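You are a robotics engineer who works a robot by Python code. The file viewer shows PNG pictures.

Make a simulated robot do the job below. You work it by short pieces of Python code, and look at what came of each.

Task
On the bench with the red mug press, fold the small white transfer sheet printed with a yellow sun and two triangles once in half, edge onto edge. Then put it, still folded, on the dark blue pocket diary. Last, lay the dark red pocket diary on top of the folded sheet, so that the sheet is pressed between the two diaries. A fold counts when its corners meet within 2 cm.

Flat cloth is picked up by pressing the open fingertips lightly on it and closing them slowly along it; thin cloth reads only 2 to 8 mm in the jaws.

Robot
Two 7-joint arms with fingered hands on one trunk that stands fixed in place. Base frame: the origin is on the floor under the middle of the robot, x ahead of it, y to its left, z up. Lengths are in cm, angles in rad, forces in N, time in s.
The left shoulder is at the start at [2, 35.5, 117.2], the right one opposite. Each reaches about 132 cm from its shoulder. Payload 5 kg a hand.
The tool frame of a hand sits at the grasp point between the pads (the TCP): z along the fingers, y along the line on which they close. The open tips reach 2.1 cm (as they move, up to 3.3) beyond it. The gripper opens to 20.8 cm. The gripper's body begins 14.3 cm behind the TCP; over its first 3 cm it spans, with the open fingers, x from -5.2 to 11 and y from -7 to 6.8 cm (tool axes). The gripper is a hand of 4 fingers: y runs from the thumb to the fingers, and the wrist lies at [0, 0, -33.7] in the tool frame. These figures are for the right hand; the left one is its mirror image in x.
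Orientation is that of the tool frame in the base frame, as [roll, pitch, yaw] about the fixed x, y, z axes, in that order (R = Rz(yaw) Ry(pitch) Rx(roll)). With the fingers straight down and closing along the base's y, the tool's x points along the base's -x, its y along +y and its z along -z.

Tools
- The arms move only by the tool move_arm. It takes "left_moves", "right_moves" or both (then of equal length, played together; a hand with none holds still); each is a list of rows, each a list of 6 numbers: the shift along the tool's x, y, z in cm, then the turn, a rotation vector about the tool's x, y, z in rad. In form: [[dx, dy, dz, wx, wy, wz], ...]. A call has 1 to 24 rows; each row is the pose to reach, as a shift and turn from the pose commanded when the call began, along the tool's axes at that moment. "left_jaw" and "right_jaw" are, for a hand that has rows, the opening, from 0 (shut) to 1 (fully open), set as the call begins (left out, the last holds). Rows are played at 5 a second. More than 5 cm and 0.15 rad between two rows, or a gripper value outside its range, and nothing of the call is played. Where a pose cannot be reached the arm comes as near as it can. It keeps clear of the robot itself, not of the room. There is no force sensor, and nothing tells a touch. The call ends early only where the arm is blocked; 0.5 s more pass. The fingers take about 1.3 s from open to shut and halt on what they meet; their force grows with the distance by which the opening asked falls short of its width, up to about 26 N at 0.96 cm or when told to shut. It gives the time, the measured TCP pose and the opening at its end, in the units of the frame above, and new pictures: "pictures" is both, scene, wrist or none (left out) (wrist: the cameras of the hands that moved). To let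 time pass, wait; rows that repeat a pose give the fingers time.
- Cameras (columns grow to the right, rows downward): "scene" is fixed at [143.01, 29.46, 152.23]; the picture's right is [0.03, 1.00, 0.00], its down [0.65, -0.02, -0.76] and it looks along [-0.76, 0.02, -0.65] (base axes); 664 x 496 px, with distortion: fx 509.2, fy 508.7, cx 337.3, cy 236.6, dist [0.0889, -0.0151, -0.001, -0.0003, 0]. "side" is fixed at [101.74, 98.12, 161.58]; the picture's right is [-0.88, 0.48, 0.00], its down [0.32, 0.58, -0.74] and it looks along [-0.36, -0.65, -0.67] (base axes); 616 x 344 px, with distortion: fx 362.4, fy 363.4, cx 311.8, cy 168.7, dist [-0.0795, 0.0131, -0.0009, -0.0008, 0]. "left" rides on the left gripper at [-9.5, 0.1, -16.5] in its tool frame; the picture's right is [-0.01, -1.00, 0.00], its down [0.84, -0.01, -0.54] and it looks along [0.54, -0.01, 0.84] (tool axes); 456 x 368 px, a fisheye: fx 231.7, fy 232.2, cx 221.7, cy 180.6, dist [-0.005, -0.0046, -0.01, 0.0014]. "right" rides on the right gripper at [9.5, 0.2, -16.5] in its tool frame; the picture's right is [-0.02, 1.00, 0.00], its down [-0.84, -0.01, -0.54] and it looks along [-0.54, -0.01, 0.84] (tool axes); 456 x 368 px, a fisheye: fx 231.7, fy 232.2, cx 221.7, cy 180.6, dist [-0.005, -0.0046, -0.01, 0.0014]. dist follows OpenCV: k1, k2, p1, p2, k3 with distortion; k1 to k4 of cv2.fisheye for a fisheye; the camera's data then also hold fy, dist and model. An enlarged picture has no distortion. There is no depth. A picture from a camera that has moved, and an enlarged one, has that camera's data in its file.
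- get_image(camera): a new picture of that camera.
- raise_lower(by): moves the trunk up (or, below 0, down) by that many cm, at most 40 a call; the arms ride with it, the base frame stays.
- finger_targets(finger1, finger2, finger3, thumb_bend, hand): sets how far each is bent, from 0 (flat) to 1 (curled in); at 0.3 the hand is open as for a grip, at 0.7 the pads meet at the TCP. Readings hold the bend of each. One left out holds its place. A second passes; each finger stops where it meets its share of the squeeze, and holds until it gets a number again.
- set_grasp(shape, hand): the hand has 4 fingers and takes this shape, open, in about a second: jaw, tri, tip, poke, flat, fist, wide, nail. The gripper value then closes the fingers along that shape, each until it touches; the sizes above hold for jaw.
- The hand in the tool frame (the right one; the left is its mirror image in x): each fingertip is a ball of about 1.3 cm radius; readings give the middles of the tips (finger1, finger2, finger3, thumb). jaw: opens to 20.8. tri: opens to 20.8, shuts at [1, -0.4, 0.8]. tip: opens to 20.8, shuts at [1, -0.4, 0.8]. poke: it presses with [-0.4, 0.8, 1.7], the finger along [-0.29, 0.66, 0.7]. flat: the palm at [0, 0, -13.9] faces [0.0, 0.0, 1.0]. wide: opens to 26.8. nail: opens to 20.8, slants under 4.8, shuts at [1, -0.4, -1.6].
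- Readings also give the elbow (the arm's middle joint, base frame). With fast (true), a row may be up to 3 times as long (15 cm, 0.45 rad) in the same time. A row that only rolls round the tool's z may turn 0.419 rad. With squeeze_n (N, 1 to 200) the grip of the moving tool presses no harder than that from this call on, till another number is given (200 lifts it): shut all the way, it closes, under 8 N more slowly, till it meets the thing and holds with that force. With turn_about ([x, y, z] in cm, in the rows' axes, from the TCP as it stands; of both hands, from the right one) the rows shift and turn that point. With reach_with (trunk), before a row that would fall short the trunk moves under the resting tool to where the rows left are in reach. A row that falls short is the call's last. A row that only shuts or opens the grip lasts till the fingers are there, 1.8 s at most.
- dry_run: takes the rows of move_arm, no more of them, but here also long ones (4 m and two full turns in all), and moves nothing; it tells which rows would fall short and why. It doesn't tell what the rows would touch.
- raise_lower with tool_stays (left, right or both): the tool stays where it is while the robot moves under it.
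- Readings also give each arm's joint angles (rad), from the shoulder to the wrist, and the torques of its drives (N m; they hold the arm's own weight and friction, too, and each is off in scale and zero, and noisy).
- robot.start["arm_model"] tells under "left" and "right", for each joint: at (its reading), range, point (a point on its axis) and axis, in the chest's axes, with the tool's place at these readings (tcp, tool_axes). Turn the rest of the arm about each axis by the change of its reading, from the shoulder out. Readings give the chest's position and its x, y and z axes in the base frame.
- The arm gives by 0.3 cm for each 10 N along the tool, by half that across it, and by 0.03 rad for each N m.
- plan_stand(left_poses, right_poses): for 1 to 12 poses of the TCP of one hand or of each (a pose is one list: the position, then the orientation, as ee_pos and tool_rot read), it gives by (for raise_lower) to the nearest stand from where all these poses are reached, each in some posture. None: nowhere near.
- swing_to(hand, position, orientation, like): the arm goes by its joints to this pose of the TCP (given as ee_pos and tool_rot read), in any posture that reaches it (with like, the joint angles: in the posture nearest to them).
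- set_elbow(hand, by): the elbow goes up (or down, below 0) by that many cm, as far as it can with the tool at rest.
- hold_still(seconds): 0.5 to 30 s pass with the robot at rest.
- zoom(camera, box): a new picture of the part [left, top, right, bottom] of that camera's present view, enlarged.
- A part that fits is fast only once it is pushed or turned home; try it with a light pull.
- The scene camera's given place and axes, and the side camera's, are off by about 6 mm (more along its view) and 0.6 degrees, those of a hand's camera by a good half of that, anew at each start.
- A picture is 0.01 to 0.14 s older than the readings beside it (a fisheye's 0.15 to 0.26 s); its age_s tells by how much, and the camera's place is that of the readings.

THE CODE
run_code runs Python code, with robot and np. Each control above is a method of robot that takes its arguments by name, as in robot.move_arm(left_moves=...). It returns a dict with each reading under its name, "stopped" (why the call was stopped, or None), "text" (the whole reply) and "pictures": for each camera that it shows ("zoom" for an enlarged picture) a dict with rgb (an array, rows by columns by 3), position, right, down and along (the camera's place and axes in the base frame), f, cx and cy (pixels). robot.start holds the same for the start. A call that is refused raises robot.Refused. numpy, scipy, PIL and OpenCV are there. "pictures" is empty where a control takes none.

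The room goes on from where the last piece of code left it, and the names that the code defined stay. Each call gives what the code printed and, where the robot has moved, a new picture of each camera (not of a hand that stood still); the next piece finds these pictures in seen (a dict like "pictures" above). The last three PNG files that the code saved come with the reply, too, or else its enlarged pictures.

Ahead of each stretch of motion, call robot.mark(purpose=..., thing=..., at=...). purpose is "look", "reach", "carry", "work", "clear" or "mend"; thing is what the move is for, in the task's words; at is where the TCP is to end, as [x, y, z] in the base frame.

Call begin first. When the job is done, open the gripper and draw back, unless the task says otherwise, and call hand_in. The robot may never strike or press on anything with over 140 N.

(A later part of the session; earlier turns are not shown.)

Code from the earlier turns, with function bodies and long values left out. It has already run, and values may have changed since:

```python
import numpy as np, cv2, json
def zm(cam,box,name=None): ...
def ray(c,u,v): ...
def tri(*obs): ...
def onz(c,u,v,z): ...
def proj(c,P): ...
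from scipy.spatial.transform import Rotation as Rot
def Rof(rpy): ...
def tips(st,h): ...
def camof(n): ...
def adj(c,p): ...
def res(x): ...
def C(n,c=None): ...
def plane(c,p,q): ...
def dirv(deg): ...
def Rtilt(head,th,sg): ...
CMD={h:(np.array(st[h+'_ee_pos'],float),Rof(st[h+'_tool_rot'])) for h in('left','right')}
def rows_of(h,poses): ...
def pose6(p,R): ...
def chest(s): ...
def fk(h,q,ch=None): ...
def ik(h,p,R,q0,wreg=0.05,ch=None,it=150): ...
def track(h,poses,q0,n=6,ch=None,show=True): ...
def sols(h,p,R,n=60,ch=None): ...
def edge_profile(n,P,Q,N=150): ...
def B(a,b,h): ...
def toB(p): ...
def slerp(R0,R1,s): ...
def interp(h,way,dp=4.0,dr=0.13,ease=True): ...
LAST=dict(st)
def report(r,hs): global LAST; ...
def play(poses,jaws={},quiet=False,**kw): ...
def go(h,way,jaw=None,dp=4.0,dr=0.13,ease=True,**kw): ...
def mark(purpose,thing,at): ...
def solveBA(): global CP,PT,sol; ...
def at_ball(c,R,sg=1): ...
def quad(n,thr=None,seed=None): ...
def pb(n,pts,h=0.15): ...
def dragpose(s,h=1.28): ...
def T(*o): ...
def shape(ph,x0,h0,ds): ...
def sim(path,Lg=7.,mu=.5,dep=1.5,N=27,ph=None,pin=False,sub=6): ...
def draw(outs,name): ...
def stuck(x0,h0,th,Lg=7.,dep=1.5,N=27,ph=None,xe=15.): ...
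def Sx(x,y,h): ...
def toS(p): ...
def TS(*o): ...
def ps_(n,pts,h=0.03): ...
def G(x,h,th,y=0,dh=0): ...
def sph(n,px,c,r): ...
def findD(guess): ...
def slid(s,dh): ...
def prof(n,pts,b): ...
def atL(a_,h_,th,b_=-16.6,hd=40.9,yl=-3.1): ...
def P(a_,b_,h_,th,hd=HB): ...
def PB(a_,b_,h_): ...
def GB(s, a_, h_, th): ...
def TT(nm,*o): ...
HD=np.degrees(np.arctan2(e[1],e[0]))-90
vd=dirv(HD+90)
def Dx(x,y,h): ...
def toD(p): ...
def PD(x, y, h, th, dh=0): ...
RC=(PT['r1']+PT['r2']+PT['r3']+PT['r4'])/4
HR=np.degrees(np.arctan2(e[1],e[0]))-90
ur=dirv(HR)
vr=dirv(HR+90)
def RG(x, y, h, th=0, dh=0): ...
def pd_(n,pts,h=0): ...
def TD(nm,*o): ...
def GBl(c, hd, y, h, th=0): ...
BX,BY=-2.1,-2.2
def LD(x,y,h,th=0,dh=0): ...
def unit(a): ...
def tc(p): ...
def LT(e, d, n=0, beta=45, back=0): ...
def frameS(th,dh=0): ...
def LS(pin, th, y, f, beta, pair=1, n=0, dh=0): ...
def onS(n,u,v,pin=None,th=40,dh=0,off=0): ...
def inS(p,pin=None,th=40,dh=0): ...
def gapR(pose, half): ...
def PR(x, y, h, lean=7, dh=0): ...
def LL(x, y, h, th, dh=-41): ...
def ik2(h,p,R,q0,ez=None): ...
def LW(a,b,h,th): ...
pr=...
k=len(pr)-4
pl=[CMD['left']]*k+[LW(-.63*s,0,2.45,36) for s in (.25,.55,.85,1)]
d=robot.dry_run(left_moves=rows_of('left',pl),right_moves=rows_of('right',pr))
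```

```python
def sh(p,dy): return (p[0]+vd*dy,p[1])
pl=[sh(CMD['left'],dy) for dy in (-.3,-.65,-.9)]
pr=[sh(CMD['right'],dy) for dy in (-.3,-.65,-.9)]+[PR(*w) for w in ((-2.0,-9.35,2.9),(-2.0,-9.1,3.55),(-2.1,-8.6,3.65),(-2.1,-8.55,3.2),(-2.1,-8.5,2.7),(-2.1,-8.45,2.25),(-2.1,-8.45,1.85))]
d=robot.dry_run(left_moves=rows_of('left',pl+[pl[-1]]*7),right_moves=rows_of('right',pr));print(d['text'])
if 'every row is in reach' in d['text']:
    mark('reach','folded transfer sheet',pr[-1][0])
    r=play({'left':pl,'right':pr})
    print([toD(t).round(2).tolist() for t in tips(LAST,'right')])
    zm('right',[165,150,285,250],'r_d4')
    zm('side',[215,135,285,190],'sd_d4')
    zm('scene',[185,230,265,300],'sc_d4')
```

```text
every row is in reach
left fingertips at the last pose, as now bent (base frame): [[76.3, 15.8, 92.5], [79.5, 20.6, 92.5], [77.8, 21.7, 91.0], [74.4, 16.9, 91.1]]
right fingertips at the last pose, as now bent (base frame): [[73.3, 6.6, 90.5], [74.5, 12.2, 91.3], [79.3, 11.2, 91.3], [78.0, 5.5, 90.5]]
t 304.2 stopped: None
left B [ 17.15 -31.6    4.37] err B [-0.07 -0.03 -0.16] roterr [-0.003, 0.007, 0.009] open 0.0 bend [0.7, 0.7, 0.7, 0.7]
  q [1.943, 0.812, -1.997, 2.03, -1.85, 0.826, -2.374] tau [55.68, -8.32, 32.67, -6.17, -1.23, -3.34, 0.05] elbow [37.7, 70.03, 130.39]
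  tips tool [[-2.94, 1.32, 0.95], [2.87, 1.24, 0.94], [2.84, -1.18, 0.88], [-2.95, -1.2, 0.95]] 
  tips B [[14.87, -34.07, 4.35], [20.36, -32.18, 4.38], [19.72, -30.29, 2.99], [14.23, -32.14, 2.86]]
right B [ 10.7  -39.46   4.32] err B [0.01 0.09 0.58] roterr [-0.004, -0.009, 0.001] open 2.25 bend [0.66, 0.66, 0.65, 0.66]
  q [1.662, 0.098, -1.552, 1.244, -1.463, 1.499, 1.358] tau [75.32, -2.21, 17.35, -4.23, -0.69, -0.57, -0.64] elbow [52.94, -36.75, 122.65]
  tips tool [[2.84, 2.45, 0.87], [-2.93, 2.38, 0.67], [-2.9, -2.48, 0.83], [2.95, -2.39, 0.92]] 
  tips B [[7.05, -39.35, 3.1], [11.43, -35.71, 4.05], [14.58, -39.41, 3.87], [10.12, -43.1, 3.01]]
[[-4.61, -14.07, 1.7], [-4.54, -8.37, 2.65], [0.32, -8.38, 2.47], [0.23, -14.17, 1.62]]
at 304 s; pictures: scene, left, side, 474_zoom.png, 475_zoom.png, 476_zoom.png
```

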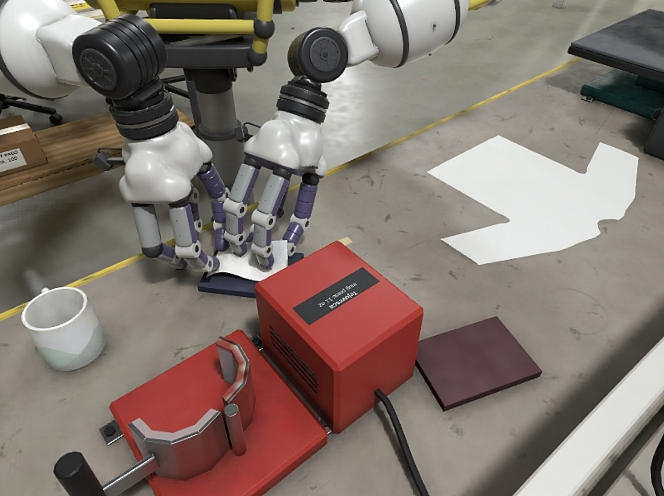

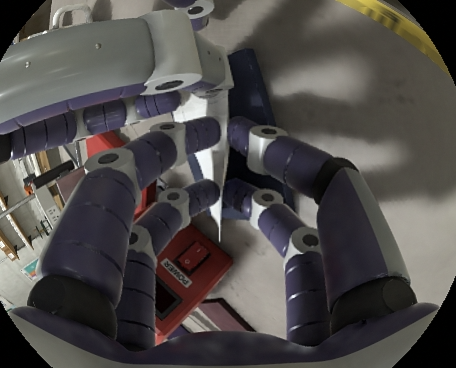

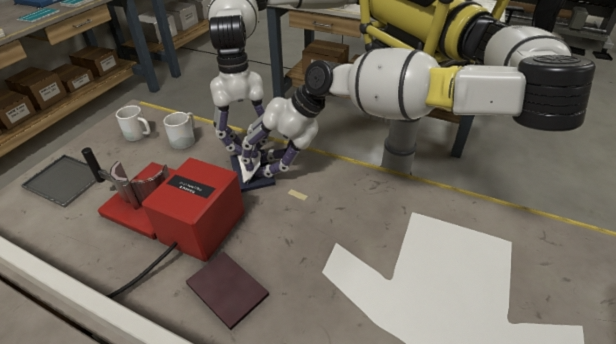

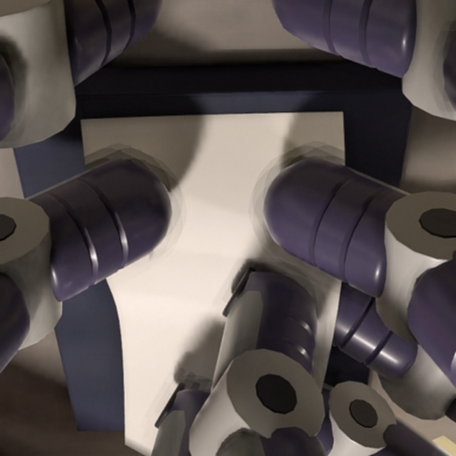

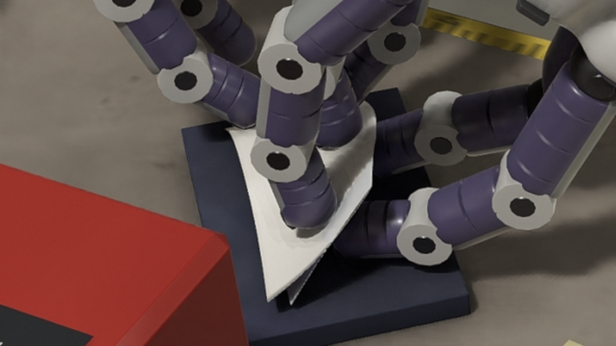

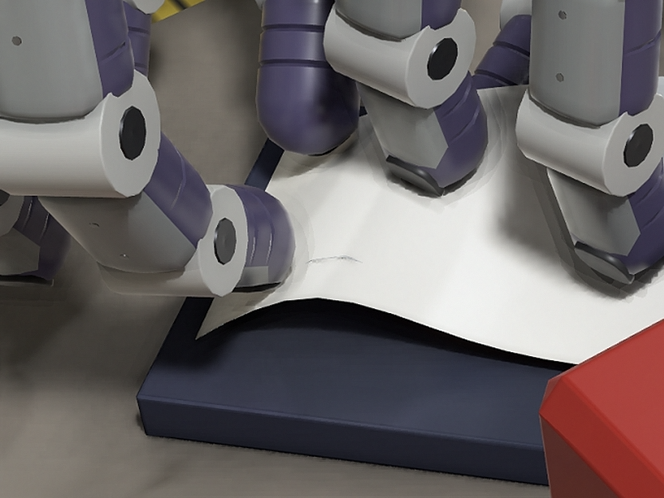

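```python
mark('work','folded transfer sheet',PR(-2.1,-8.5,1.15)[0])
r=robot.finger_targets(hand='left',finger1=.66,finger2=.66,finger3=.70,thumb_bend=.70);report(r,['right'])
r=play({'right':[PR(-2.1,-8.47,1.6),PR(-2.1,-8.5,1.35),PR(-2.1,-8.5,1.15)]})
print([toD(t).round(2).tolist() for t in tips(LAST,'right')],[toD(t).round(2).tolist() for t in tips(LAST,'left')])
zm('right',[165,150,285,250],'r_d5')
zm('side',[215,135,285,190],'sd_d5')
zm('scene',[185,225,305,305],'sc_d5')
```

```text
t 305.5 stopped: None
right B [ 10.65 -39.8    3.77] err B [-0.04 -0.26  0.03] roterr [-0.002, -0.002, 0.004] open 2.17 bend [0.66, 0.66, 0.66, 0.66]
  q [1.66, 0.094, -1.557, 1.244, -1.468, 1.499, 1.363] tau [82.34, -2.21, 19.73, -6.03, 0.18, 0.15, -0.61] elbow [52.79, -36.71, 122.72]
  tips tool [[2.84, 2.45, 0.87], [-2.93, 2.38, 0.67], [-2.92, -2.35, 0.85], [2.95, -2.39, 0.92]] 
  tips B [[7.0, -39.68, 2.56], [11.4, -36.05, 3.47], [14.46, -39.65, 3.28], [10.05, -43.44, 2.49]]
t 306.6 stopped: None
right B [ 10.75 -39.58   3.53] err B [0.1  0.   0.49] roterr [-0.004, -0.006, 0.006] open 2.29 bend [0.66, 0.66, 0.66, 0.66]
  q [1.655, 0.099, -1.557, 1.251, -1.47, 1.492, 1.363] tau [74.61, 0.66, 17.33, -2.86, -0.23, 0.53, -0.62] elbow [53.24, -36.8, 122.43]
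  tips tool [[2.84, 2.45, 0.87], [-2.89, 2.23, 0.74], [-2.88, -2.41, 0.82], [2.95, -2.39, 0.92]] 
  tips B [[7.1, -39.44, 2.32], [11.58, -35.96, 3.18], [14.57, -39.51, 3.07], [10.14, -43.21, 2.23]]
[[-4.51, -14.09, 0.92], [-4.25, -8.43, 1.78], [0.39, -8.46, 1.68], [0.33, -14.22, 0.83]] [[-2.71, -4.87, 3.6], [-0.59, 0.48, 3.68], [-3.27, 1.61, 1.53], [-5.68, -3.87, 1.32]]
at 307 s; pictures: scene, right, left, side, 480_zoom.png, 481_zoom.png, 482_zoom.png
```

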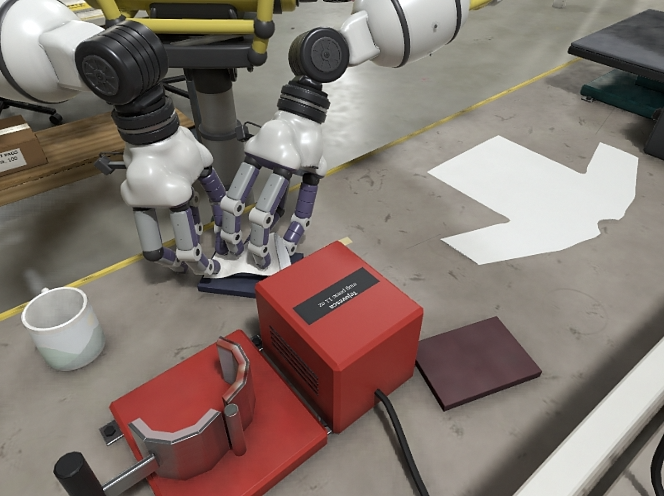

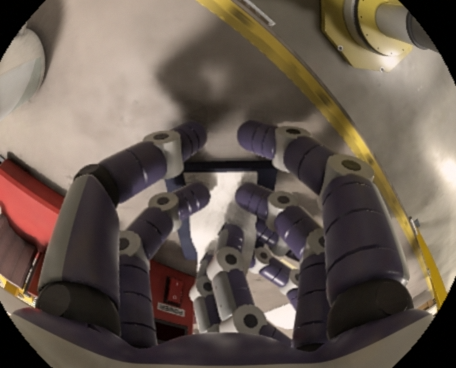

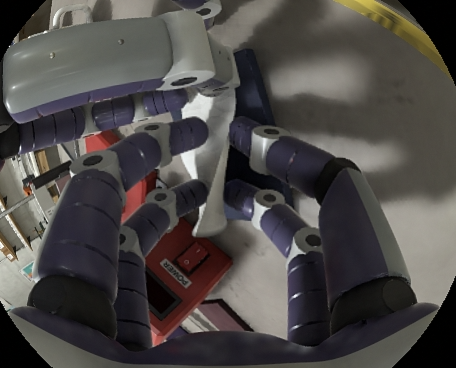

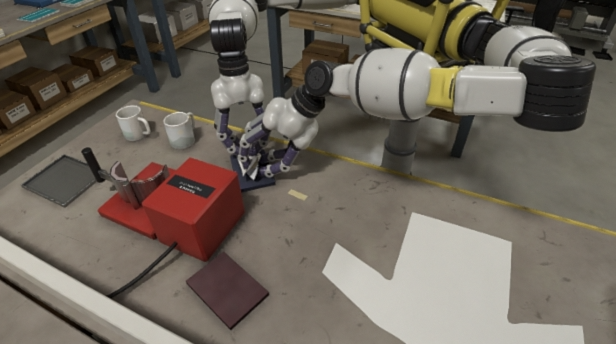

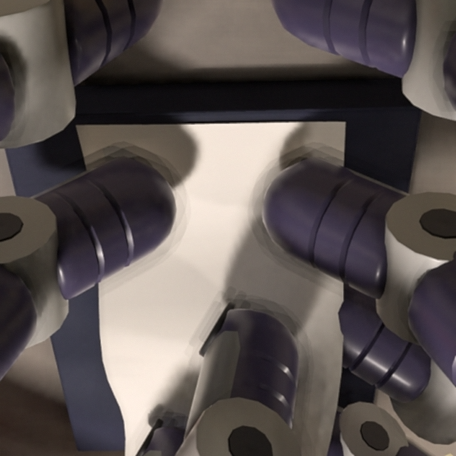

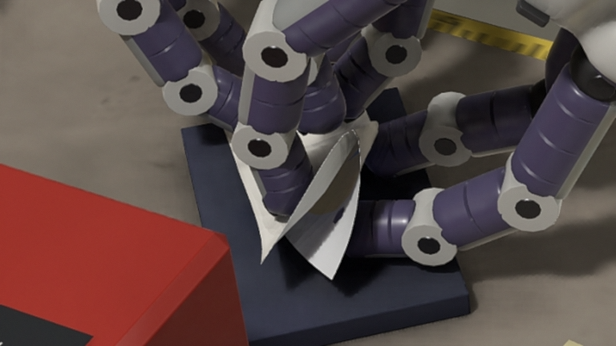

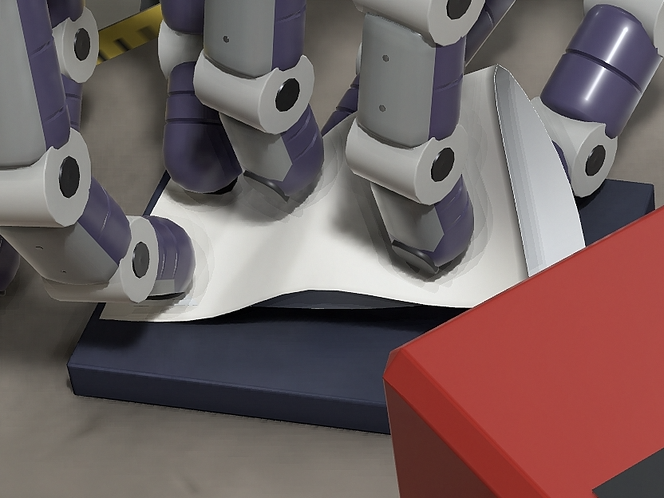

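```python
p,R=CMD['left']
wl=[(p-3*R[:,2],R),(p-6.5*R[:,2]+vd*1.5,R),(p-9*R[:,2]+vd*7,slerp(R,Rtilt(HD,10,1),.3)),LD(-11,17,13,16,0)]
pl=interp('left',wl,2.2,.12)
d=robot.dry_run(left_moves=rows_of('left',pl));print(len(pl),d['text'])
if 'every row is in reach' in d['text']:
    mark('clear','folded transfer sheet',pl[-1][0])
    r=robot.finger_targets(hand='left',finger1=.615,finger2=.615,finger3=.70,thumb_bend=.70)
    r=play({'left':pl})
    zm('right',[140,150,310,330],'r_d6')
    zm('side',[215,135,285,195],'sd_d6')
    zm('scene',[185,205,325,305],'sc_d6')
```

```text
12 every row is in reach
left fingertips at the last pose, as now bent (base frame): [[75.0, 35.1, 103.0], [76.3, 40.8, 103.0], [72.8, 41.5, 102.0], [71.4, 35.8, 101.9]]
t 310.8 stopped: None
left B [ 26.41 -14.06  15.27] err B [0.03 0.08 0.06] roterr [-0.001, -0.004, -0.003] open 3.44 bend [0.61, 0.61, 0.7, 0.7]
  q [2.168, 0.918, -1.99, 1.859, -1.386, 1.318, -2.466] tau [50.36, -15.11, 27.22, -10.34, -0.89, -1.1, 0.05] elbow [30.48, 73.94, 135.84]
  tips tool [[-2.99, 3.64, 0.82], [2.91, 3.61, 0.85], [2.92, -1.28, 0.9], [-3.01, -1.26, 0.86]] 
  tips B [[26.56, -18.83, 15.51], [31.03, -14.97, 15.44], [27.98, -11.41, 14.04], [23.48, -15.28, 14.11]]
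at 311 s; pictures: scene, left, side, 487_zoom.png, 488_zoom.png, 489_zoom.png
```

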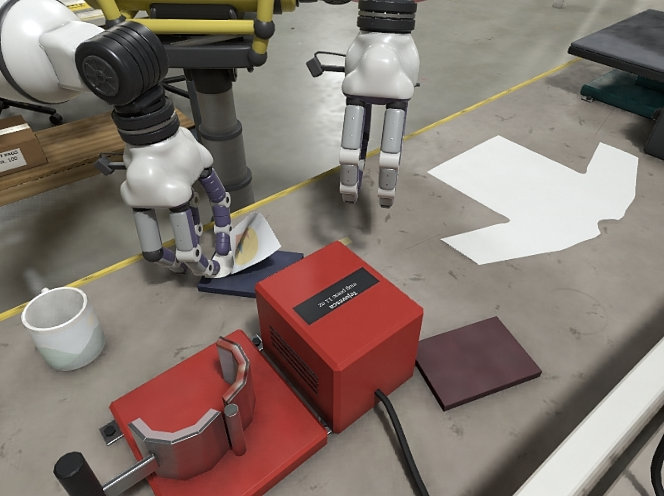

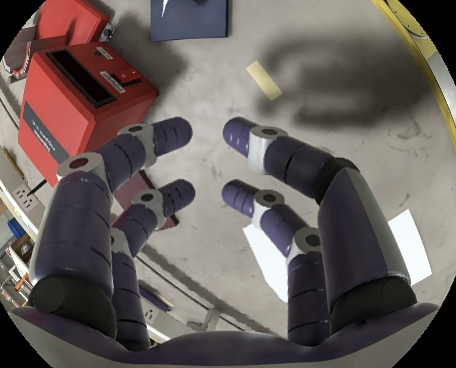

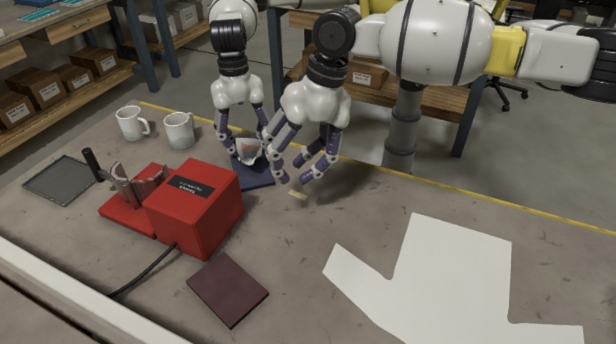

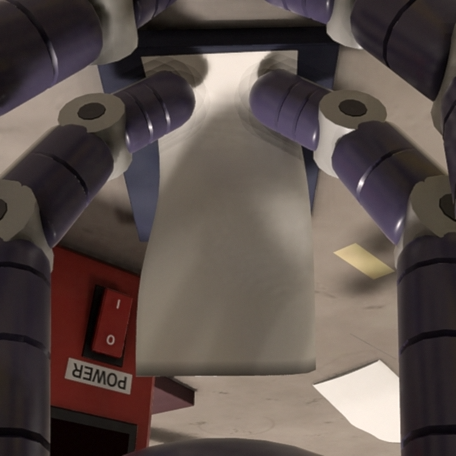

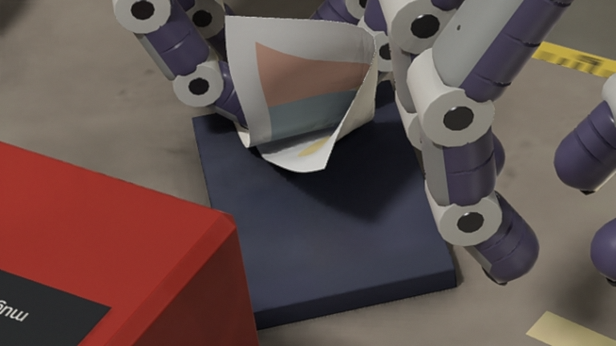

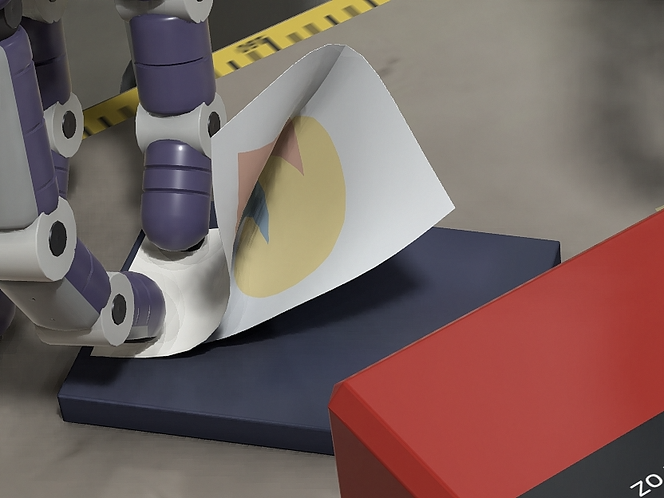

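```python
zm('right',[140,150,310,330],'r_d7')
zm('side',[215,125,285,185],'sd_d7')
zm('scene',[185,195,325,300],'sc_d7')
```

```text
at 311 s; pictures: 491_zoom.png, 492_zoom.png, 493_zoom.png
```

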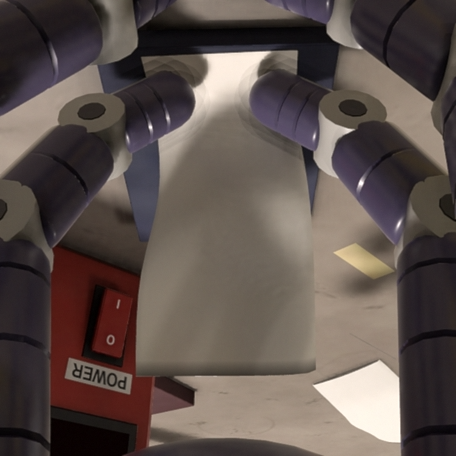

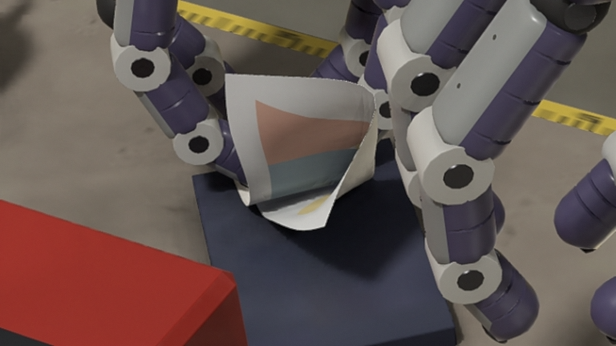

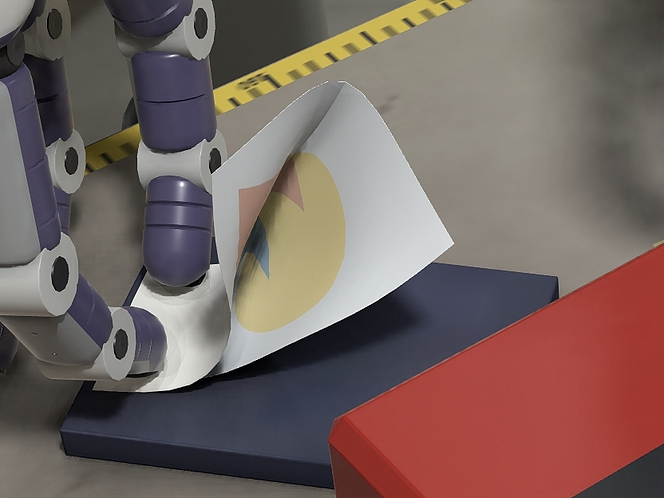

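```python
B_=TD('B',('sd_d7',226,73),('sc_d7',212,172),('r_d7',135,375))
C_=TD('C',('sd_d7',326,228),('sc_d7',455,244))
M_=TD('M',('sd_d7',374,88),('sc_d7',338,81),('r_d7',316,372))
A_=TD('A',('r_d7',142,56),('sc_d7',92,390))
pd_('r_d7',[(297,51)],.2)
TD('print corner',('sd_d7',257,100),('sc_d7',238,189))
pd_('sc_d7',[(61,430),(558,278)],0)
print(np.linalg.norm(B_-A_),np.linalg.norm(C_-A_),np.linalg.norm(B_-M_),np.linalg.norm(C_-M_))
# free edges: meet the scene rays with the side camera's edge curves
def edge(scp,sdp):
    out=[]
    sd=np.vstack([np.linspace(a,b,30) for a,b in zip(sdp,sdp[1:])])
    for u in scp:
        best=min((tri((C('sc_d7'),*u),(C('sd_d7'),*s)) for s in sd),key=lambda t:max(t[1]));out.append((toD(best[0]).round(1).tolist(),max(best[1])))
    return out
print(edge([(170,391),(215,372),(231,330),(228,270),(218,215)],[(235,180),(246,205),(246,190),(233,140),(226,73)]))
print(edge([(260,358),(320,331),(390,292)],[(255,205),(265,218),(290,228),(310,230),(326,228)]))
```

```text
B [ 1.05 -3.82 11.02] [0.08, 0.02, 0.07]
C [-2.13  3.36  6.12] [0.01, 0.01]
M [-5.71 -1.53 10.17] [0.14, 0.14, 0.08]
A [ 1.49 -9.69  0.2 ] [0.02, 0.02]
r_d7 (297, 51) [-5.47 -9.82  0.2 ]
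print corner [-0.27 -3.6   9.21] [0.02, 0.02]
sc_d7 (61, 430) [  3.45 -10.17   0.  ]
sc_d7 (558, 278) [-7.54  5.63  0.  ]
12.316940599463505 14.780469142095459 7.18604618759589 7.286903033448153
[([1.0, -6.9, 0.1], 0.0), ([1.1, -5.0, 1.6], 0.04), ([1.4, -4.0, 4.1], 0.0), ([1.2, -3.8, 6.7], 0.01), ([1.1, -3.9, 9.1], 0.01)]
[([0.2, -3.6, 1.6], 0.0), ([-0.6, -1.5, 2.6], 0.02), ([-0.1, 1.5, 5.3], 0.0)]
at 311 s; pictures: none, as the robot has not moved
```

```python
GY=3.0
wl=[(np.array([82,51,103.]),Rtilt(HR-12,10,1)),RG(-4,GY+.5,11,5),RG(-.5,GY,6,2)]
pl=interp('left',wl,4.0,.12)
d=robot.dry_run(left_moves=rows_of('left',pl+[RG(0,GY,3),RG(0,GY,1.42)]));print(len(pl),d['text'])
if 'every row is in reach' in d['text']:
    mark('reach','dark red pocket diary',RG(0,GY,1.42)[0])
    r=play({'left':pl},{'left':0.68})
    zm('left',[130,60,320,260],'l_e1')
```

```text
10 every row is in reach
left fingertips at the last pose, as now bent (base frame): [[101.3, 53.2, 89.5], [99.4, 58.6, 89.5], [94.8, 57.0, 89.4], [96.7, 51.5, 89.4]]
t 314.0 stopped: None
left B [ 54.66 -15.75   6.82] err B [ 0.01 -0.13 -0.03] roterr [0.002, -0.003, -0.0] open 14.07 bend [0.43, 0.43, 0.43, 0.43]
  q [1.798, 0.463, -1.993, 0.6, -1.206, 1.531, -2.712] tau [75.23, -6.23, 16.47, -9.16, 0.04, -0.27, 0.06] elbow [48.23, 55.23, 127.29]
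  tips tool [[-2.85, 8.32, 0.89], [2.86, 8.24, 0.79], [2.85, -8.27, 0.8], [-2.96, -8.35, 0.83]] 
  tips B [[61.68, -21.09, 6.21], [63.4, -15.64, 6.29], [47.74, -10.45, 5.74], [45.83, -15.93, 5.73]]
at 314 s; pictures: scene, left, side, 496_zoom.png
```

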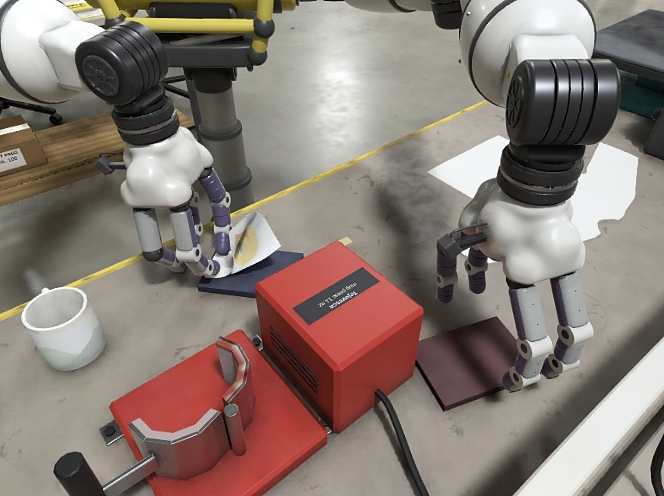

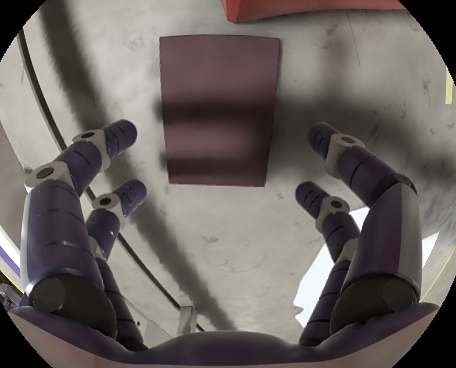

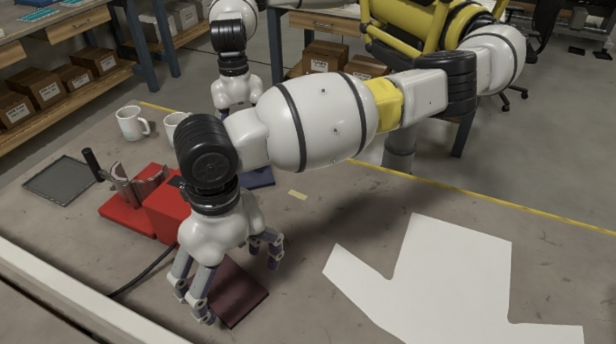

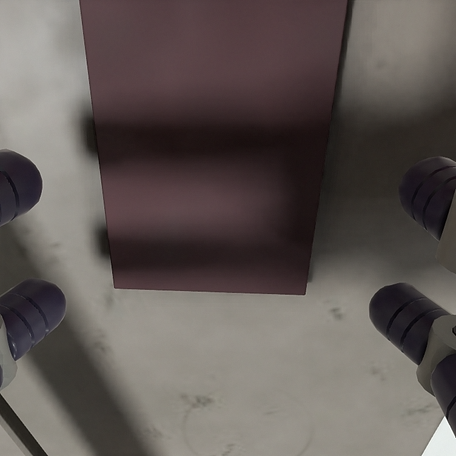

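```python
zm('left',[140,10,300,120],'l_e2')
def toR(p): q=p-np.array(RC);return np.round([q@ur,q@vr,q[2]],2)
for uv in [(114,288),(305,295)]: print(toR(onz(C('l_e1'),*uv,89.33)))
print([toR(t).tolist() for t in tips(LAST,'left')])
```

```text
[ 5.54  7.94 -0.01]
[-5.49  7.97 -0.01]
[[7.87, 0.03, 4.88], [7.79, 5.74, 4.96], [-8.72, 5.73, 4.41], [-8.79, -0.08, 4.39]]
at 314 s; pictures: 498_zoom.png
```

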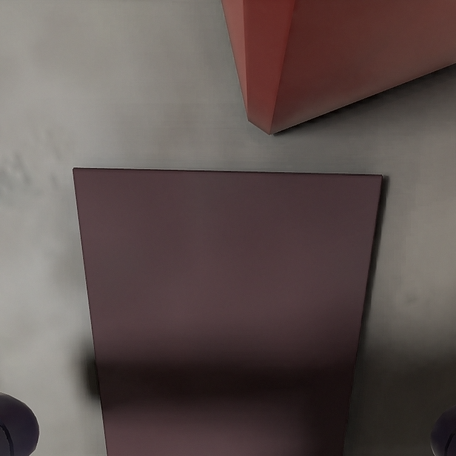

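```python
r=play({'left':[RG(-.35,GY,4.8,1.4),RG(-.15,GY,3.1,.6),RG(0,GY,1.9),RG(0,GY,1.42)]},{'left':0.63})
r=play({'left':[CMD['left']]*2},{'left':0.42},squeeze_n=20)
mark('carry','dark red pocket diary',Dx(BX,BY+GY,2.7))
r=play({'left':[RG(-.05,GY+.1,2.0),RG(-.3,GY+.5,3.3),RG(-.8,GY+1.2,5.0)]})
zm('scene',[390,270,590,420],'sc_e3')
```

```text
t 315.6 stopped: None
left B [ 55.19 -15.84   2.34] err B [ 0.04 -0.05  0.07] roterr [-0.001, 0.003, 0.004] open 12.98 bend [0.45, 0.45, 0.45, 0.45]
  q [1.721, 0.405, -1.979, 0.464, -1.199, 1.541, -2.78] tau [74.68, -3.47, 14.19, -9.23, 0.2, 0.13, -0.04] elbow [49.98, 52.35, 124.22]
  tips tool [[-2.92, 7.8, 0.79], [2.88, 7.83, 0.81], [2.91, -7.66, 0.87], [-2.99, -7.75, 0.96]] 
  tips B [[61.65, -21.09, 1.55], [63.53, -15.61, 1.54], [48.86, -10.63, 1.47], [46.89, -16.19, 1.37]]
t 316.8 stopped: None
left B [ 55.2  -15.81   2.36] err B [ 0.05 -0.02  0.09] roterr [0.002, 0.002, -0.0] open 10.37 bend [0.5, 0.5, 0.5, 0.5]
  q [1.721, 0.405, -1.979, 0.464, -1.199, 1.541, -2.78] tau [74.21, -2.45, 11.75, -8.82, 0.07, -0.2, 0.21] elbow [49.78, 52.27, 124.27]
  tips tool [[-2.85, 6.32, 0.8], [2.96, 6.41, 0.78], [2.98, -6.56, 0.77], [-2.96, -6.46, 0.77]] 
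  tips B [[60.29, -20.5, 1.54], [62.21, -15.02, 1.58], [49.91, -10.91, 1.61], [48.13, -16.57, 1.59]]
t 318.0 stopped: None
left B [ 54.8  -14.47   5.73] err B [ 0.03 -0.07 -0.12] roterr [-0.006, -0.0, 0.002] open 10.37 bend [0.5, 0.5, 0.5, 0.5]
  q [1.777, 0.459, -1.977, 0.562, -1.213, 1.559, -2.744] tau [77.46, -5.13, 15.86, -9.4, 0.08, -0.09, 0.13] elbow [48.6, 54.9, 126.39]
  tips tool [[-2.85, 6.32, 0.8], [2.96, 6.41, 0.78], [2.98, -6.56, 0.77], [-2.96, -6.46, 0.77]] 
  tips B [[59.9, -19.18, 4.97], [61.82, -13.7, 4.99], [49.53, -9.56, 4.92], [47.74, -15.22, 4.92]]
at 318 s; pictures: scene, left, side, 502_zoom.png
```

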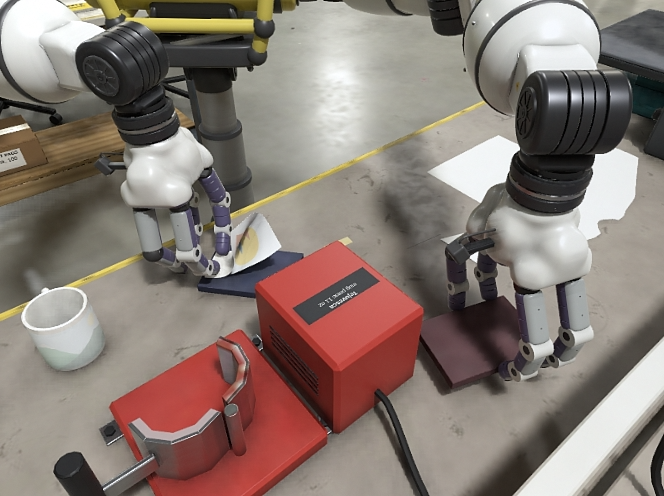

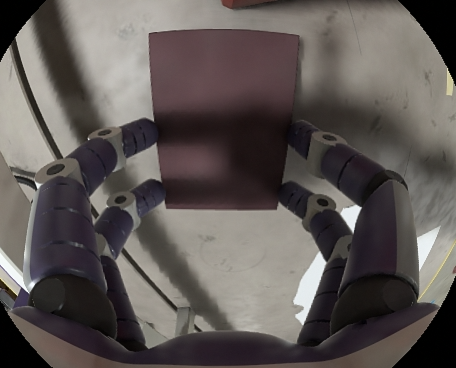

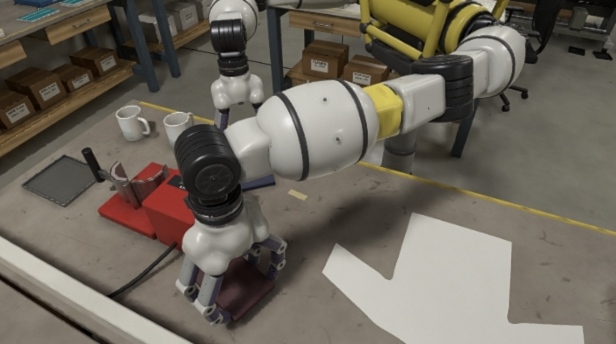

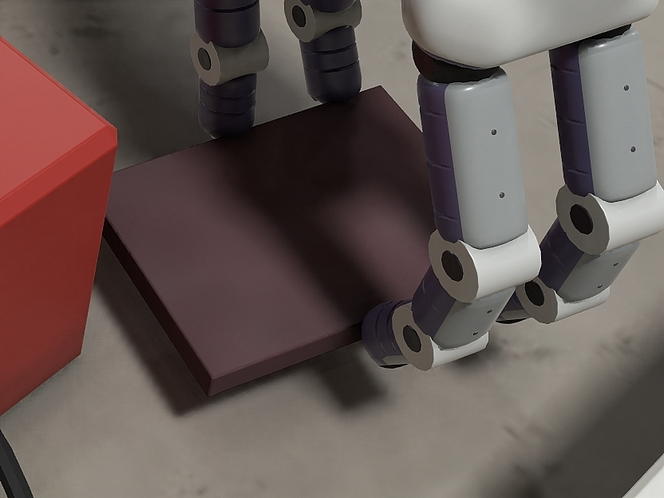

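```python
zm('left',[140,15,310,110],'l_e4');zm('left',[150,160,295,240],'l_e5')
```

```text
at 318 s; pictures: 504_zoom.png, 505_zoom.png
```

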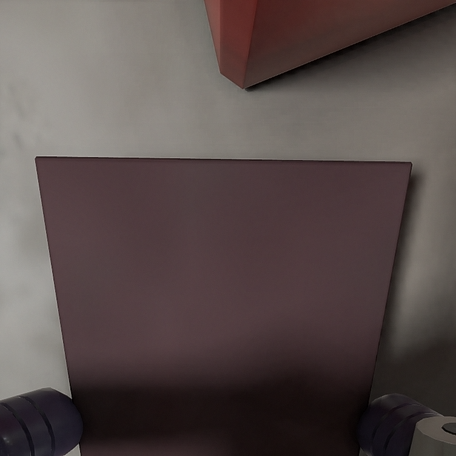

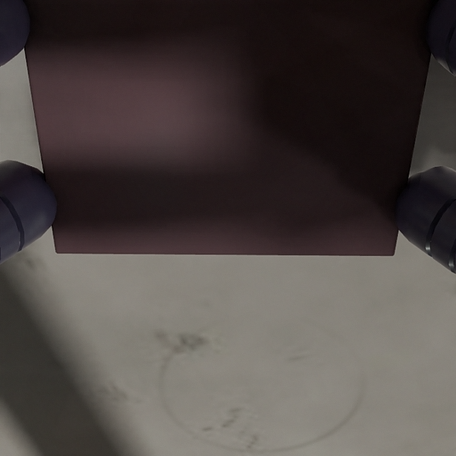

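```python
from scipy.optimize import least_squares
def fitred(obs,p,R):
    loc=np.array([[-8,5.5,0],[-8,-5.5,0],[8,5.5,0],[8,-5.5,0]],float)   # tool axes: x along (to the left), y across (far)
    def res(v):
        P_=p+(v[:3]+loc@Rot.from_rotvec(v[3:]).as_matrix().T)@R.T;o=[]
        for (n,u,w),q in zip(obs,P_):
            a=onz(C(n),u,w,80.);b=onz(C(n),u,w,90.);d=unit(b-a);o+=list(np.cross(q-a,d))
        return o
    s=least_squares(res,[-3,0,1.1,0,0,0]);return s.x.round(3),np.abs(s.fun).max().round(3)
p=np.array(LAST['left_ee_pos']);R=Rof(LAST['left_tool_rot'])
print(fitred([('l_e4',36,157),('l_e4',412,163),('l_e5',55,253),('l_e5',394,256)],p,R))
TD('far right corner',('l_e4',36,157),('sc_e3',212,377));q=tri((C('l_e4'),36,157),(C('sc_e3'),212,377))[0];print(R.T@(q-p))
q=tri((C('l_e5'),394,256),(C('sc_e3'),381,86))[0];print(R.T@(q-p))
```

```text
(array([-2.97, -0.11,  0.83,  0.  ,  0.01, -0.01]), np.float64(0.014))
far right corner [17.77 31.81  3.46] [0.03, 0.03]
[-10.95   5.42   0.91]
[ 5.08 -5.73  1.03]
at 318 s; pictures: none, as the robot has not moved
```

```python
def ontool(n,u,v,x):
    a=R.T@(onz(C(n),u,v,80.)-p);b=R.T@(onz(C(n),u,v,100.)-p);return (a+(x-a[0])/(b[0]-a[0])*(b-a)).round(2)
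k1=ontool('sc_e3',414,340,-4.3);k2=ontool('sc_e3',454,265,-4.3);print(k1,k2)
def RP(ye,hu,xo=0,phi=0):   # the red diary by the middle of its right lower edge, D frame
    Rr=Rtilt(HD+phi,0,1);return Dx(BX+xo,ye,hu)-Rr@np.array([-10.97,-.13,2.2]),Rr
def dbox(q,o,ax,lo,hi):
    l=(q-o)@ax;return np.linalg.norm(np.maximum(np.maximum(lo-l,l-hi),0),axis=-1)
nrm=np.array([.67,.742,0]);tg_=np.array([.742,-.67,0]);AX=np.stack([nrm,tg_,[0,0,1]],1);OO=np.array([2.95,13.97,0])
sw=[(np.array([*a,0])-OO)@AX for a in ((4.25,11.08),(5.57,9.27))];print(sw)
def clear(ps):
    p_,R_=ps;ch=[np.array([6.4,.8]),k1[1:],k2[1:],np.array([k2[1]-1,-15])]
    S=np.array([toD(p_+R_@np.r_[x,c]) for x in (-2.9,2.9) for a,b in zip(ch,ch[1:]) for c in np.linspace(a,b,6)])
    E=np.array([toD(p_+R_@np.array([x,y,z])) for x in np.linspace(-10.97,5.03,17) for y in (5.4,) for z in (.95,2.2)]+[toD(p_+R_@np.array([x,y,z])) for x in (-10.97,5.03) for y in np.linspace(-5.6,5.4,12) for z in (.95,2.2)])
    f=lambda P_:(dbox(P_,OO,AX,np.array([0,0,-2]),np.array([18,14.5,13.4])).min(),dbox(P_,OO,AX,np.array([-1.8,sw[0][1]-.2,1.2]),np.array([0,sw[1][1]+.2,5.7])).min())
    return np.round(np.r_[np.array(f(S))-1.6,f(E)],1)
SW=[(-7.5,12.2,0,0),(-7.4,11.3,0,0),(-6.5,10.8,-.3,2),(-5.4,10.35,-.6,5),(-4.4,9.8,-.8,8),(-3.8,9.1,-.9,11),(-3.9,8.2,-.9,11),(-4.4,7,-.9,9),(-5.3,5.5,-.9,7),(-6.1,4,-.9,5),(-6.6,2.7,-.8,3),(-6.85,1.6,-.7,1),(-6.95,.9,-.6,0),(-6.95,.45,-.6,0)]
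for w in SW: print(w,clear(RP(*w)))
TR=[RP(31.5,7,11,28),RP(22,11.5,-2,18),RP(9,13.5,-4.5,8),RP(-2,13.5,-3,3),RP(-6.3,13,-.8,0),RP(*SW[0])]
print(toD(CMD['left'][0]+CMD['left'][1]@np.array([-10.97,-.13,2.2])))
pl=interp('left',TR,3.6,.12)
print(len(pl),[clear(q).tolist() for q in pl])
print(robot.dry_run(left_moves=rows_of('left',TR+[RP(*w) for w in SW]+[RP(-10.2,.6),RP(-10.2,.3)]))['text'])
```

```text
[-4.3   8.43 -2.16] [-4.3   8.91 -7.42]
[array([-1.27,  2.9 ,  0.  ]), array([-1.73,  5.09,  0.  ])]
(-7.5, 12.2, 0, 0) [2.7 6.8 3.7 6.8]
(-7.4, 11.3, 0, 0) [2.3 6.  3.7 5.9]
(-6.5, 10.8, -0.3, 2) [1.8 5.4 3.4 5.4]
(-5.4, 10.35, -0.6, 5) [1.2 4.8 3.2 5.2]
(-4.4, 9.8, -0.8, 8) [0.6 4.3 3.1 5.2]
(-3.8, 9.1, -0.9, 11) [0.4 4.1 3.7 5.2]
(-3.9, 8.2, -0.9, 11) [0.4 3.3 3.7 4.6]
(-4.4, 7, -0.9, 9) [0.5 2.1 3.4 3.7]
(-5.3, 5.5, -0.9, 7) [0.9 1.2 3.6 3.1]
(-6.1, 4, -0.9, 5) [1.2 0.8 3.9 2.7]
(-6.6, 2.7, -0.8, 3) [1.4 0.4 4.  2.3]
(-6.85, 1.6, -0.7, 1) [1.4 0.3 3.8 2. ]
(-6.95, 0.9, -0.6, 0) [1.4 0.6 3.7 1.9]
(-6.95, 0.45, -0.6, 0) [1.4 0.6 3.7 1.9]
[12.96 28.96  2.25]
16 [[11.1, 27.4, 3.7, 14.9], [12.8, 28.3, 5.9, 16.3], [12.5, 26.9, 6.0, 15.8], [11.5, 24.5, 6.3, 15.0], [11.2, 22.4, 6.9, 14.6], [11.7, 20.7, 7.5, 13.9], [11.1, 18.7, 7.1, 12.4], [8.9, 15.7, 4.9, 10.2], [6.8, 13.2, 3.3, 9.0], [4.8, 11.3, 4.3, 9.0], [2.6, 9.6, 4.5, 9.2], [2.4, 8.4, 4.2, 9.1], [1.5, 8.5, 3.7, 8.9], [2.0, 7.7, 2.6, 8.2], [2.7, 7.4, 3.4, 7.4], [2.7, 6.8, 3.7, 6.8]]
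every row is in reach
left fingertips at the last pose, as now bent (base frame): [[84.5, 16.5, 91.1], [85.7, 22.2, 91.1], [73.1, 24.9, 91.1], [71.9, 19.1, 91.1]]
at 318 s; pictures: scene, side
```

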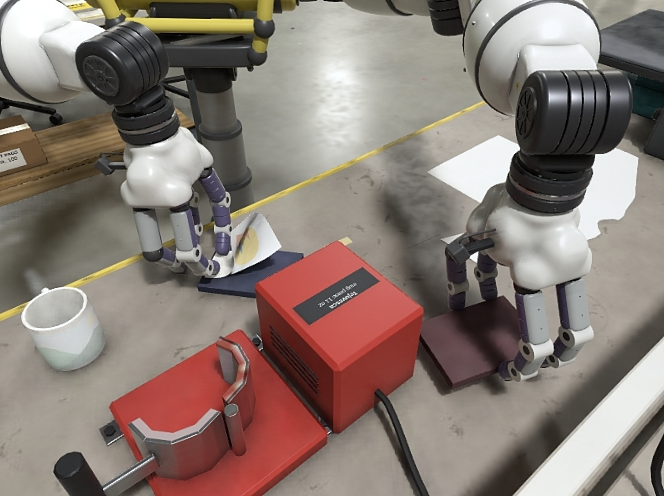

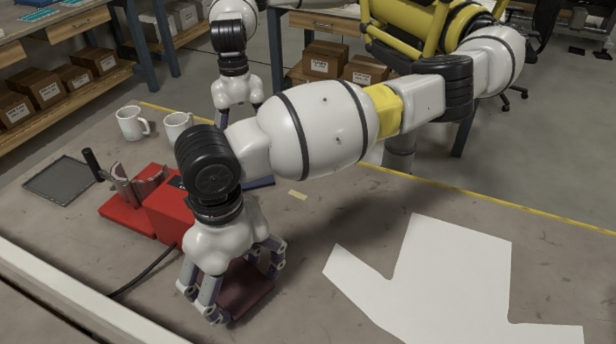

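```python
SW=[(-7.6,12.2,0,0),(-7.6,11.4,0,0),(-7.0,10.95,0,3),(-6.1,10.55,0,8),(-5.2,10.1,0,13),(-4.5,9.55,-.1,17),(-4.3,8.9,-.1,18),(-4.35,8.2,-.1,18),
    (-4.7,7.3,-.1,15),(-5.3,6.3,-.2,11),(-6.0,5.2,-.3,7),(-6.6,4.2,-.4,3),(-6.95,3.2,-.5,1),(-7,2.2,-.5,0),(-7,1.4,-.5,0),(-7,.8,-.5,0),(-7,.45,-.5,0)]
for w in SW: print(w,clear(RP(*w)))
TR=[RP(31.5,7,11,28),RP(22,11.5,-2,18),RP(9,13.6,-5,8),RP(-2,13.6,-3.6,3),RP(-6.3,13.1,-.9,0),RP(*SW[0])]
pl=interp('left',TR,3.4,.12)
d=robot.dry_run(left_moves=rows_of('left',TR+[RP(*w) for w in SW]));print(d['text'],len(pl),np.min([clear(q) for q in pl],0))
if 'every row is in reach' in d['text']:
    mark('carry','dark red pocket diary',RP(*SW[-1])[0])
    r=play({'left':pl})
    zm('right',[120,150,330,340],'r_f1')
    zm('side',[200,110,310,200],'sd_f1')
    zm('scene',[170,170,340,310],'sc_f1')
```

```text
(-7.6, 12.2, 0, 0) [2.8 6.9 3.8 6.8]
(-7.6, 11.4, 0, 0) [2.4 6.1 3.8 6. ]
(-7.0, 10.95, 0, 3) [2.  5.6 3.7 5.6]
(-6.1, 10.55, 0, 8) [1.6 5.2 3.8 5.5]
(-5.2, 10.1, 0, 13) [1.3 4.8 4.  5.8]
(-4.5, 9.55, -0.1, 17) [1.1 4.9 4.8 6. ]
(-4.3, 8.9, -0.1, 18) [1.1 4.5 5.  5.8]
(-4.35, 8.2, -0.1, 18) [1.  4.  5.  5.4]
(-4.7, 7.3, -0.1, 15) [0.9 2.8 4.3 4.5]
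(-5.3, 6.3, -0.2, 11) [0.9 1.7 3.8 3.5]
(-6.0, 5.2, -0.3, 7) [1.  1.1 3.7 2.6]
(-6.6, 4.2, -0.4, 3) [1.2 0.8 3.7 1.9]
(-6.95, 3.2, -0.5, 1) [1.3 0.7 3.8 2. ]
(-7, 2.2, -0.5, 0) [1.3 0.6 3.7 1.9]
(-7, 1.4, -0.5, 0) [1.3 0.6 3.7 1.9]
(-7, 0.8, -0.5, 0) [1.3 0.6 3.7 1.9]
(-7, 0.45, -0.5, 0) [1.3 0.6 3.7 1.9]
every row is in reach
left fingertips at the last pose, as now bent (base frame): [[84.7, 19.8, 91.3], [85.9, 25.4, 91.3], [73.3, 28.1, 91.3], [72.1, 22.3, 91.3]] 17 [2.  6.9 2.9 6.8]
t 322.1 stopped: None
left B [ 21.96 -30.11  15.63] err B [-0.07 -0.07 -0.17] roterr [0.006, 0.003, 0.003] open 10.36 bend [0.5, 0.5, 0.5, 0.5]
  q [2.033, 0.457, -1.936, 1.358, -1.136, 1.529, -2.538] tau [66.3, -2.33, 25.89, -12.74, 0.0, -0.03, 0.02] elbow [44.79, 54.77, 138.07]
  tips tool [[-2.85, 6.32, 0.8], [2.96, 6.41, 0.78], [2.98, -6.56, 0.77], [-2.96, -6.46, 0.77]] 
  tips B [[23.87, -36.76, 14.79], [28.36, -33.07, 14.82], [19.98, -23.17, 14.91], [15.52, -27.09, 14.89]]
at 323 s; pictures: scene, left, side, 510_zoom.png, 511_zoom.png, 512_zoom.png
```

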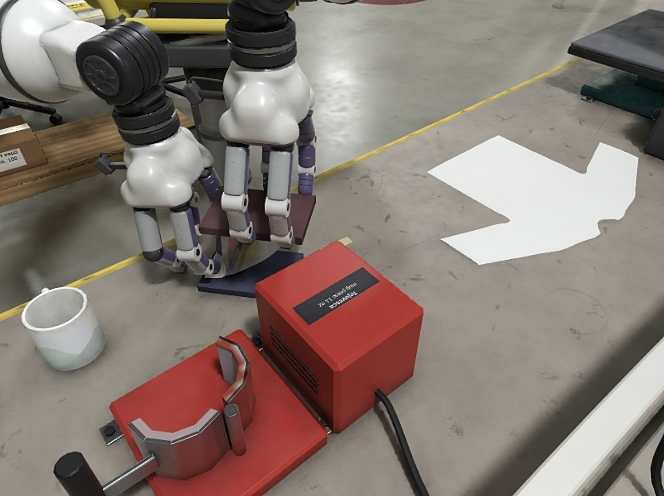

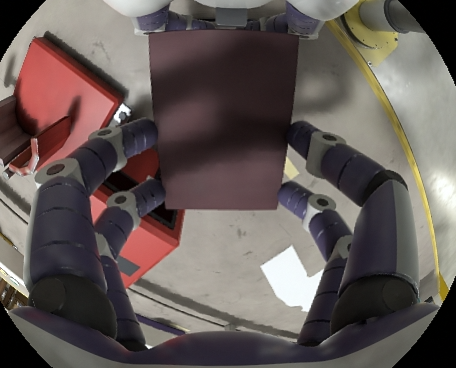

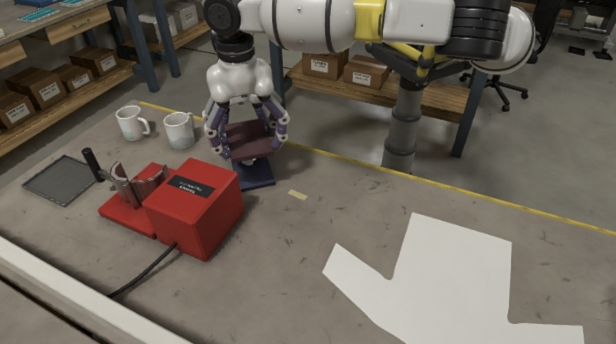

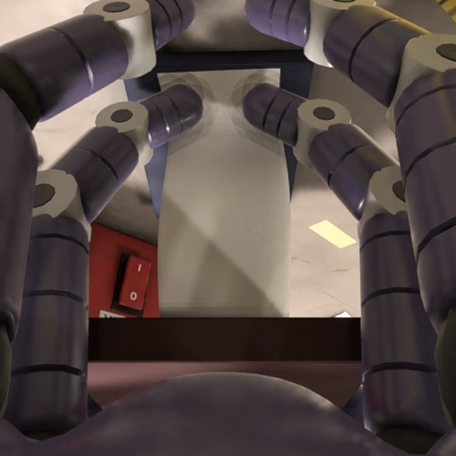

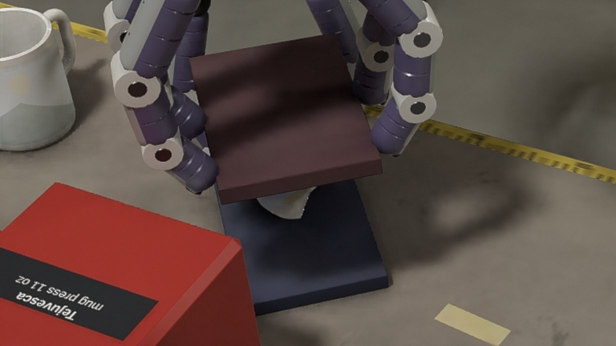

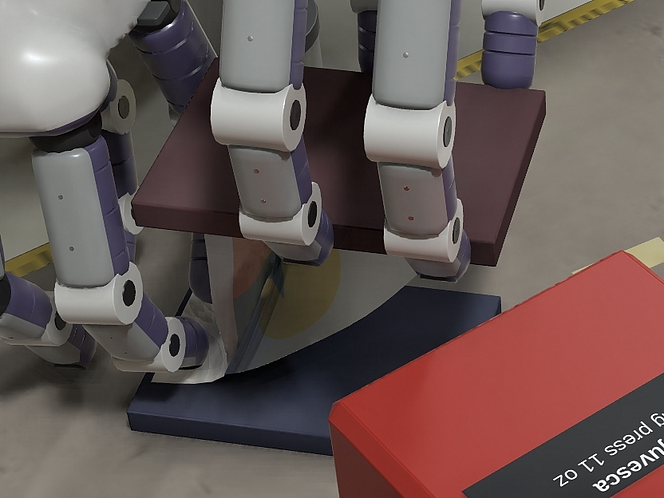

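```python
r=play({'left':[RP(*w) for w in SW[1:9]]})
zm('right',[120,150,330,340],'r_f2')
zm('side',[200,120,310,205],'sd_f2')
zm('scene',[170,190,340,320],'sc_f2')
```

```text
t 325.6 stopped: None
left B [ 22.24 -26.21  10.89] err B [ 0.17 -0.07 -0.01] roterr [0.001, 0.003, -0.004] open 10.34 bend [0.5, 0.5, 0.5, 0.5]
  q [2.03, 0.541, -1.991, 1.489, -1.164, 1.447, -2.246] tau [63.94, -4.72, 26.35, -9.9, 0.01, 0.06, 0.04] elbow [43.4, 58.77, 137.26]
  tips tool [[-2.85, 6.32, 0.8], [2.96, 6.41, 0.78], [2.98, -6.56, 0.77], [-2.96, -6.46, 0.77]] 
  tips B [[25.86, -32.12, 10.08], [29.2, -27.37, 10.12], [18.49, -20.05, 10.13], [15.23, -25.01, 10.11]]
at 326 s; pictures: scene, left, side, 515_zoom.png, 516_zoom.png, 517_zoom.png
```

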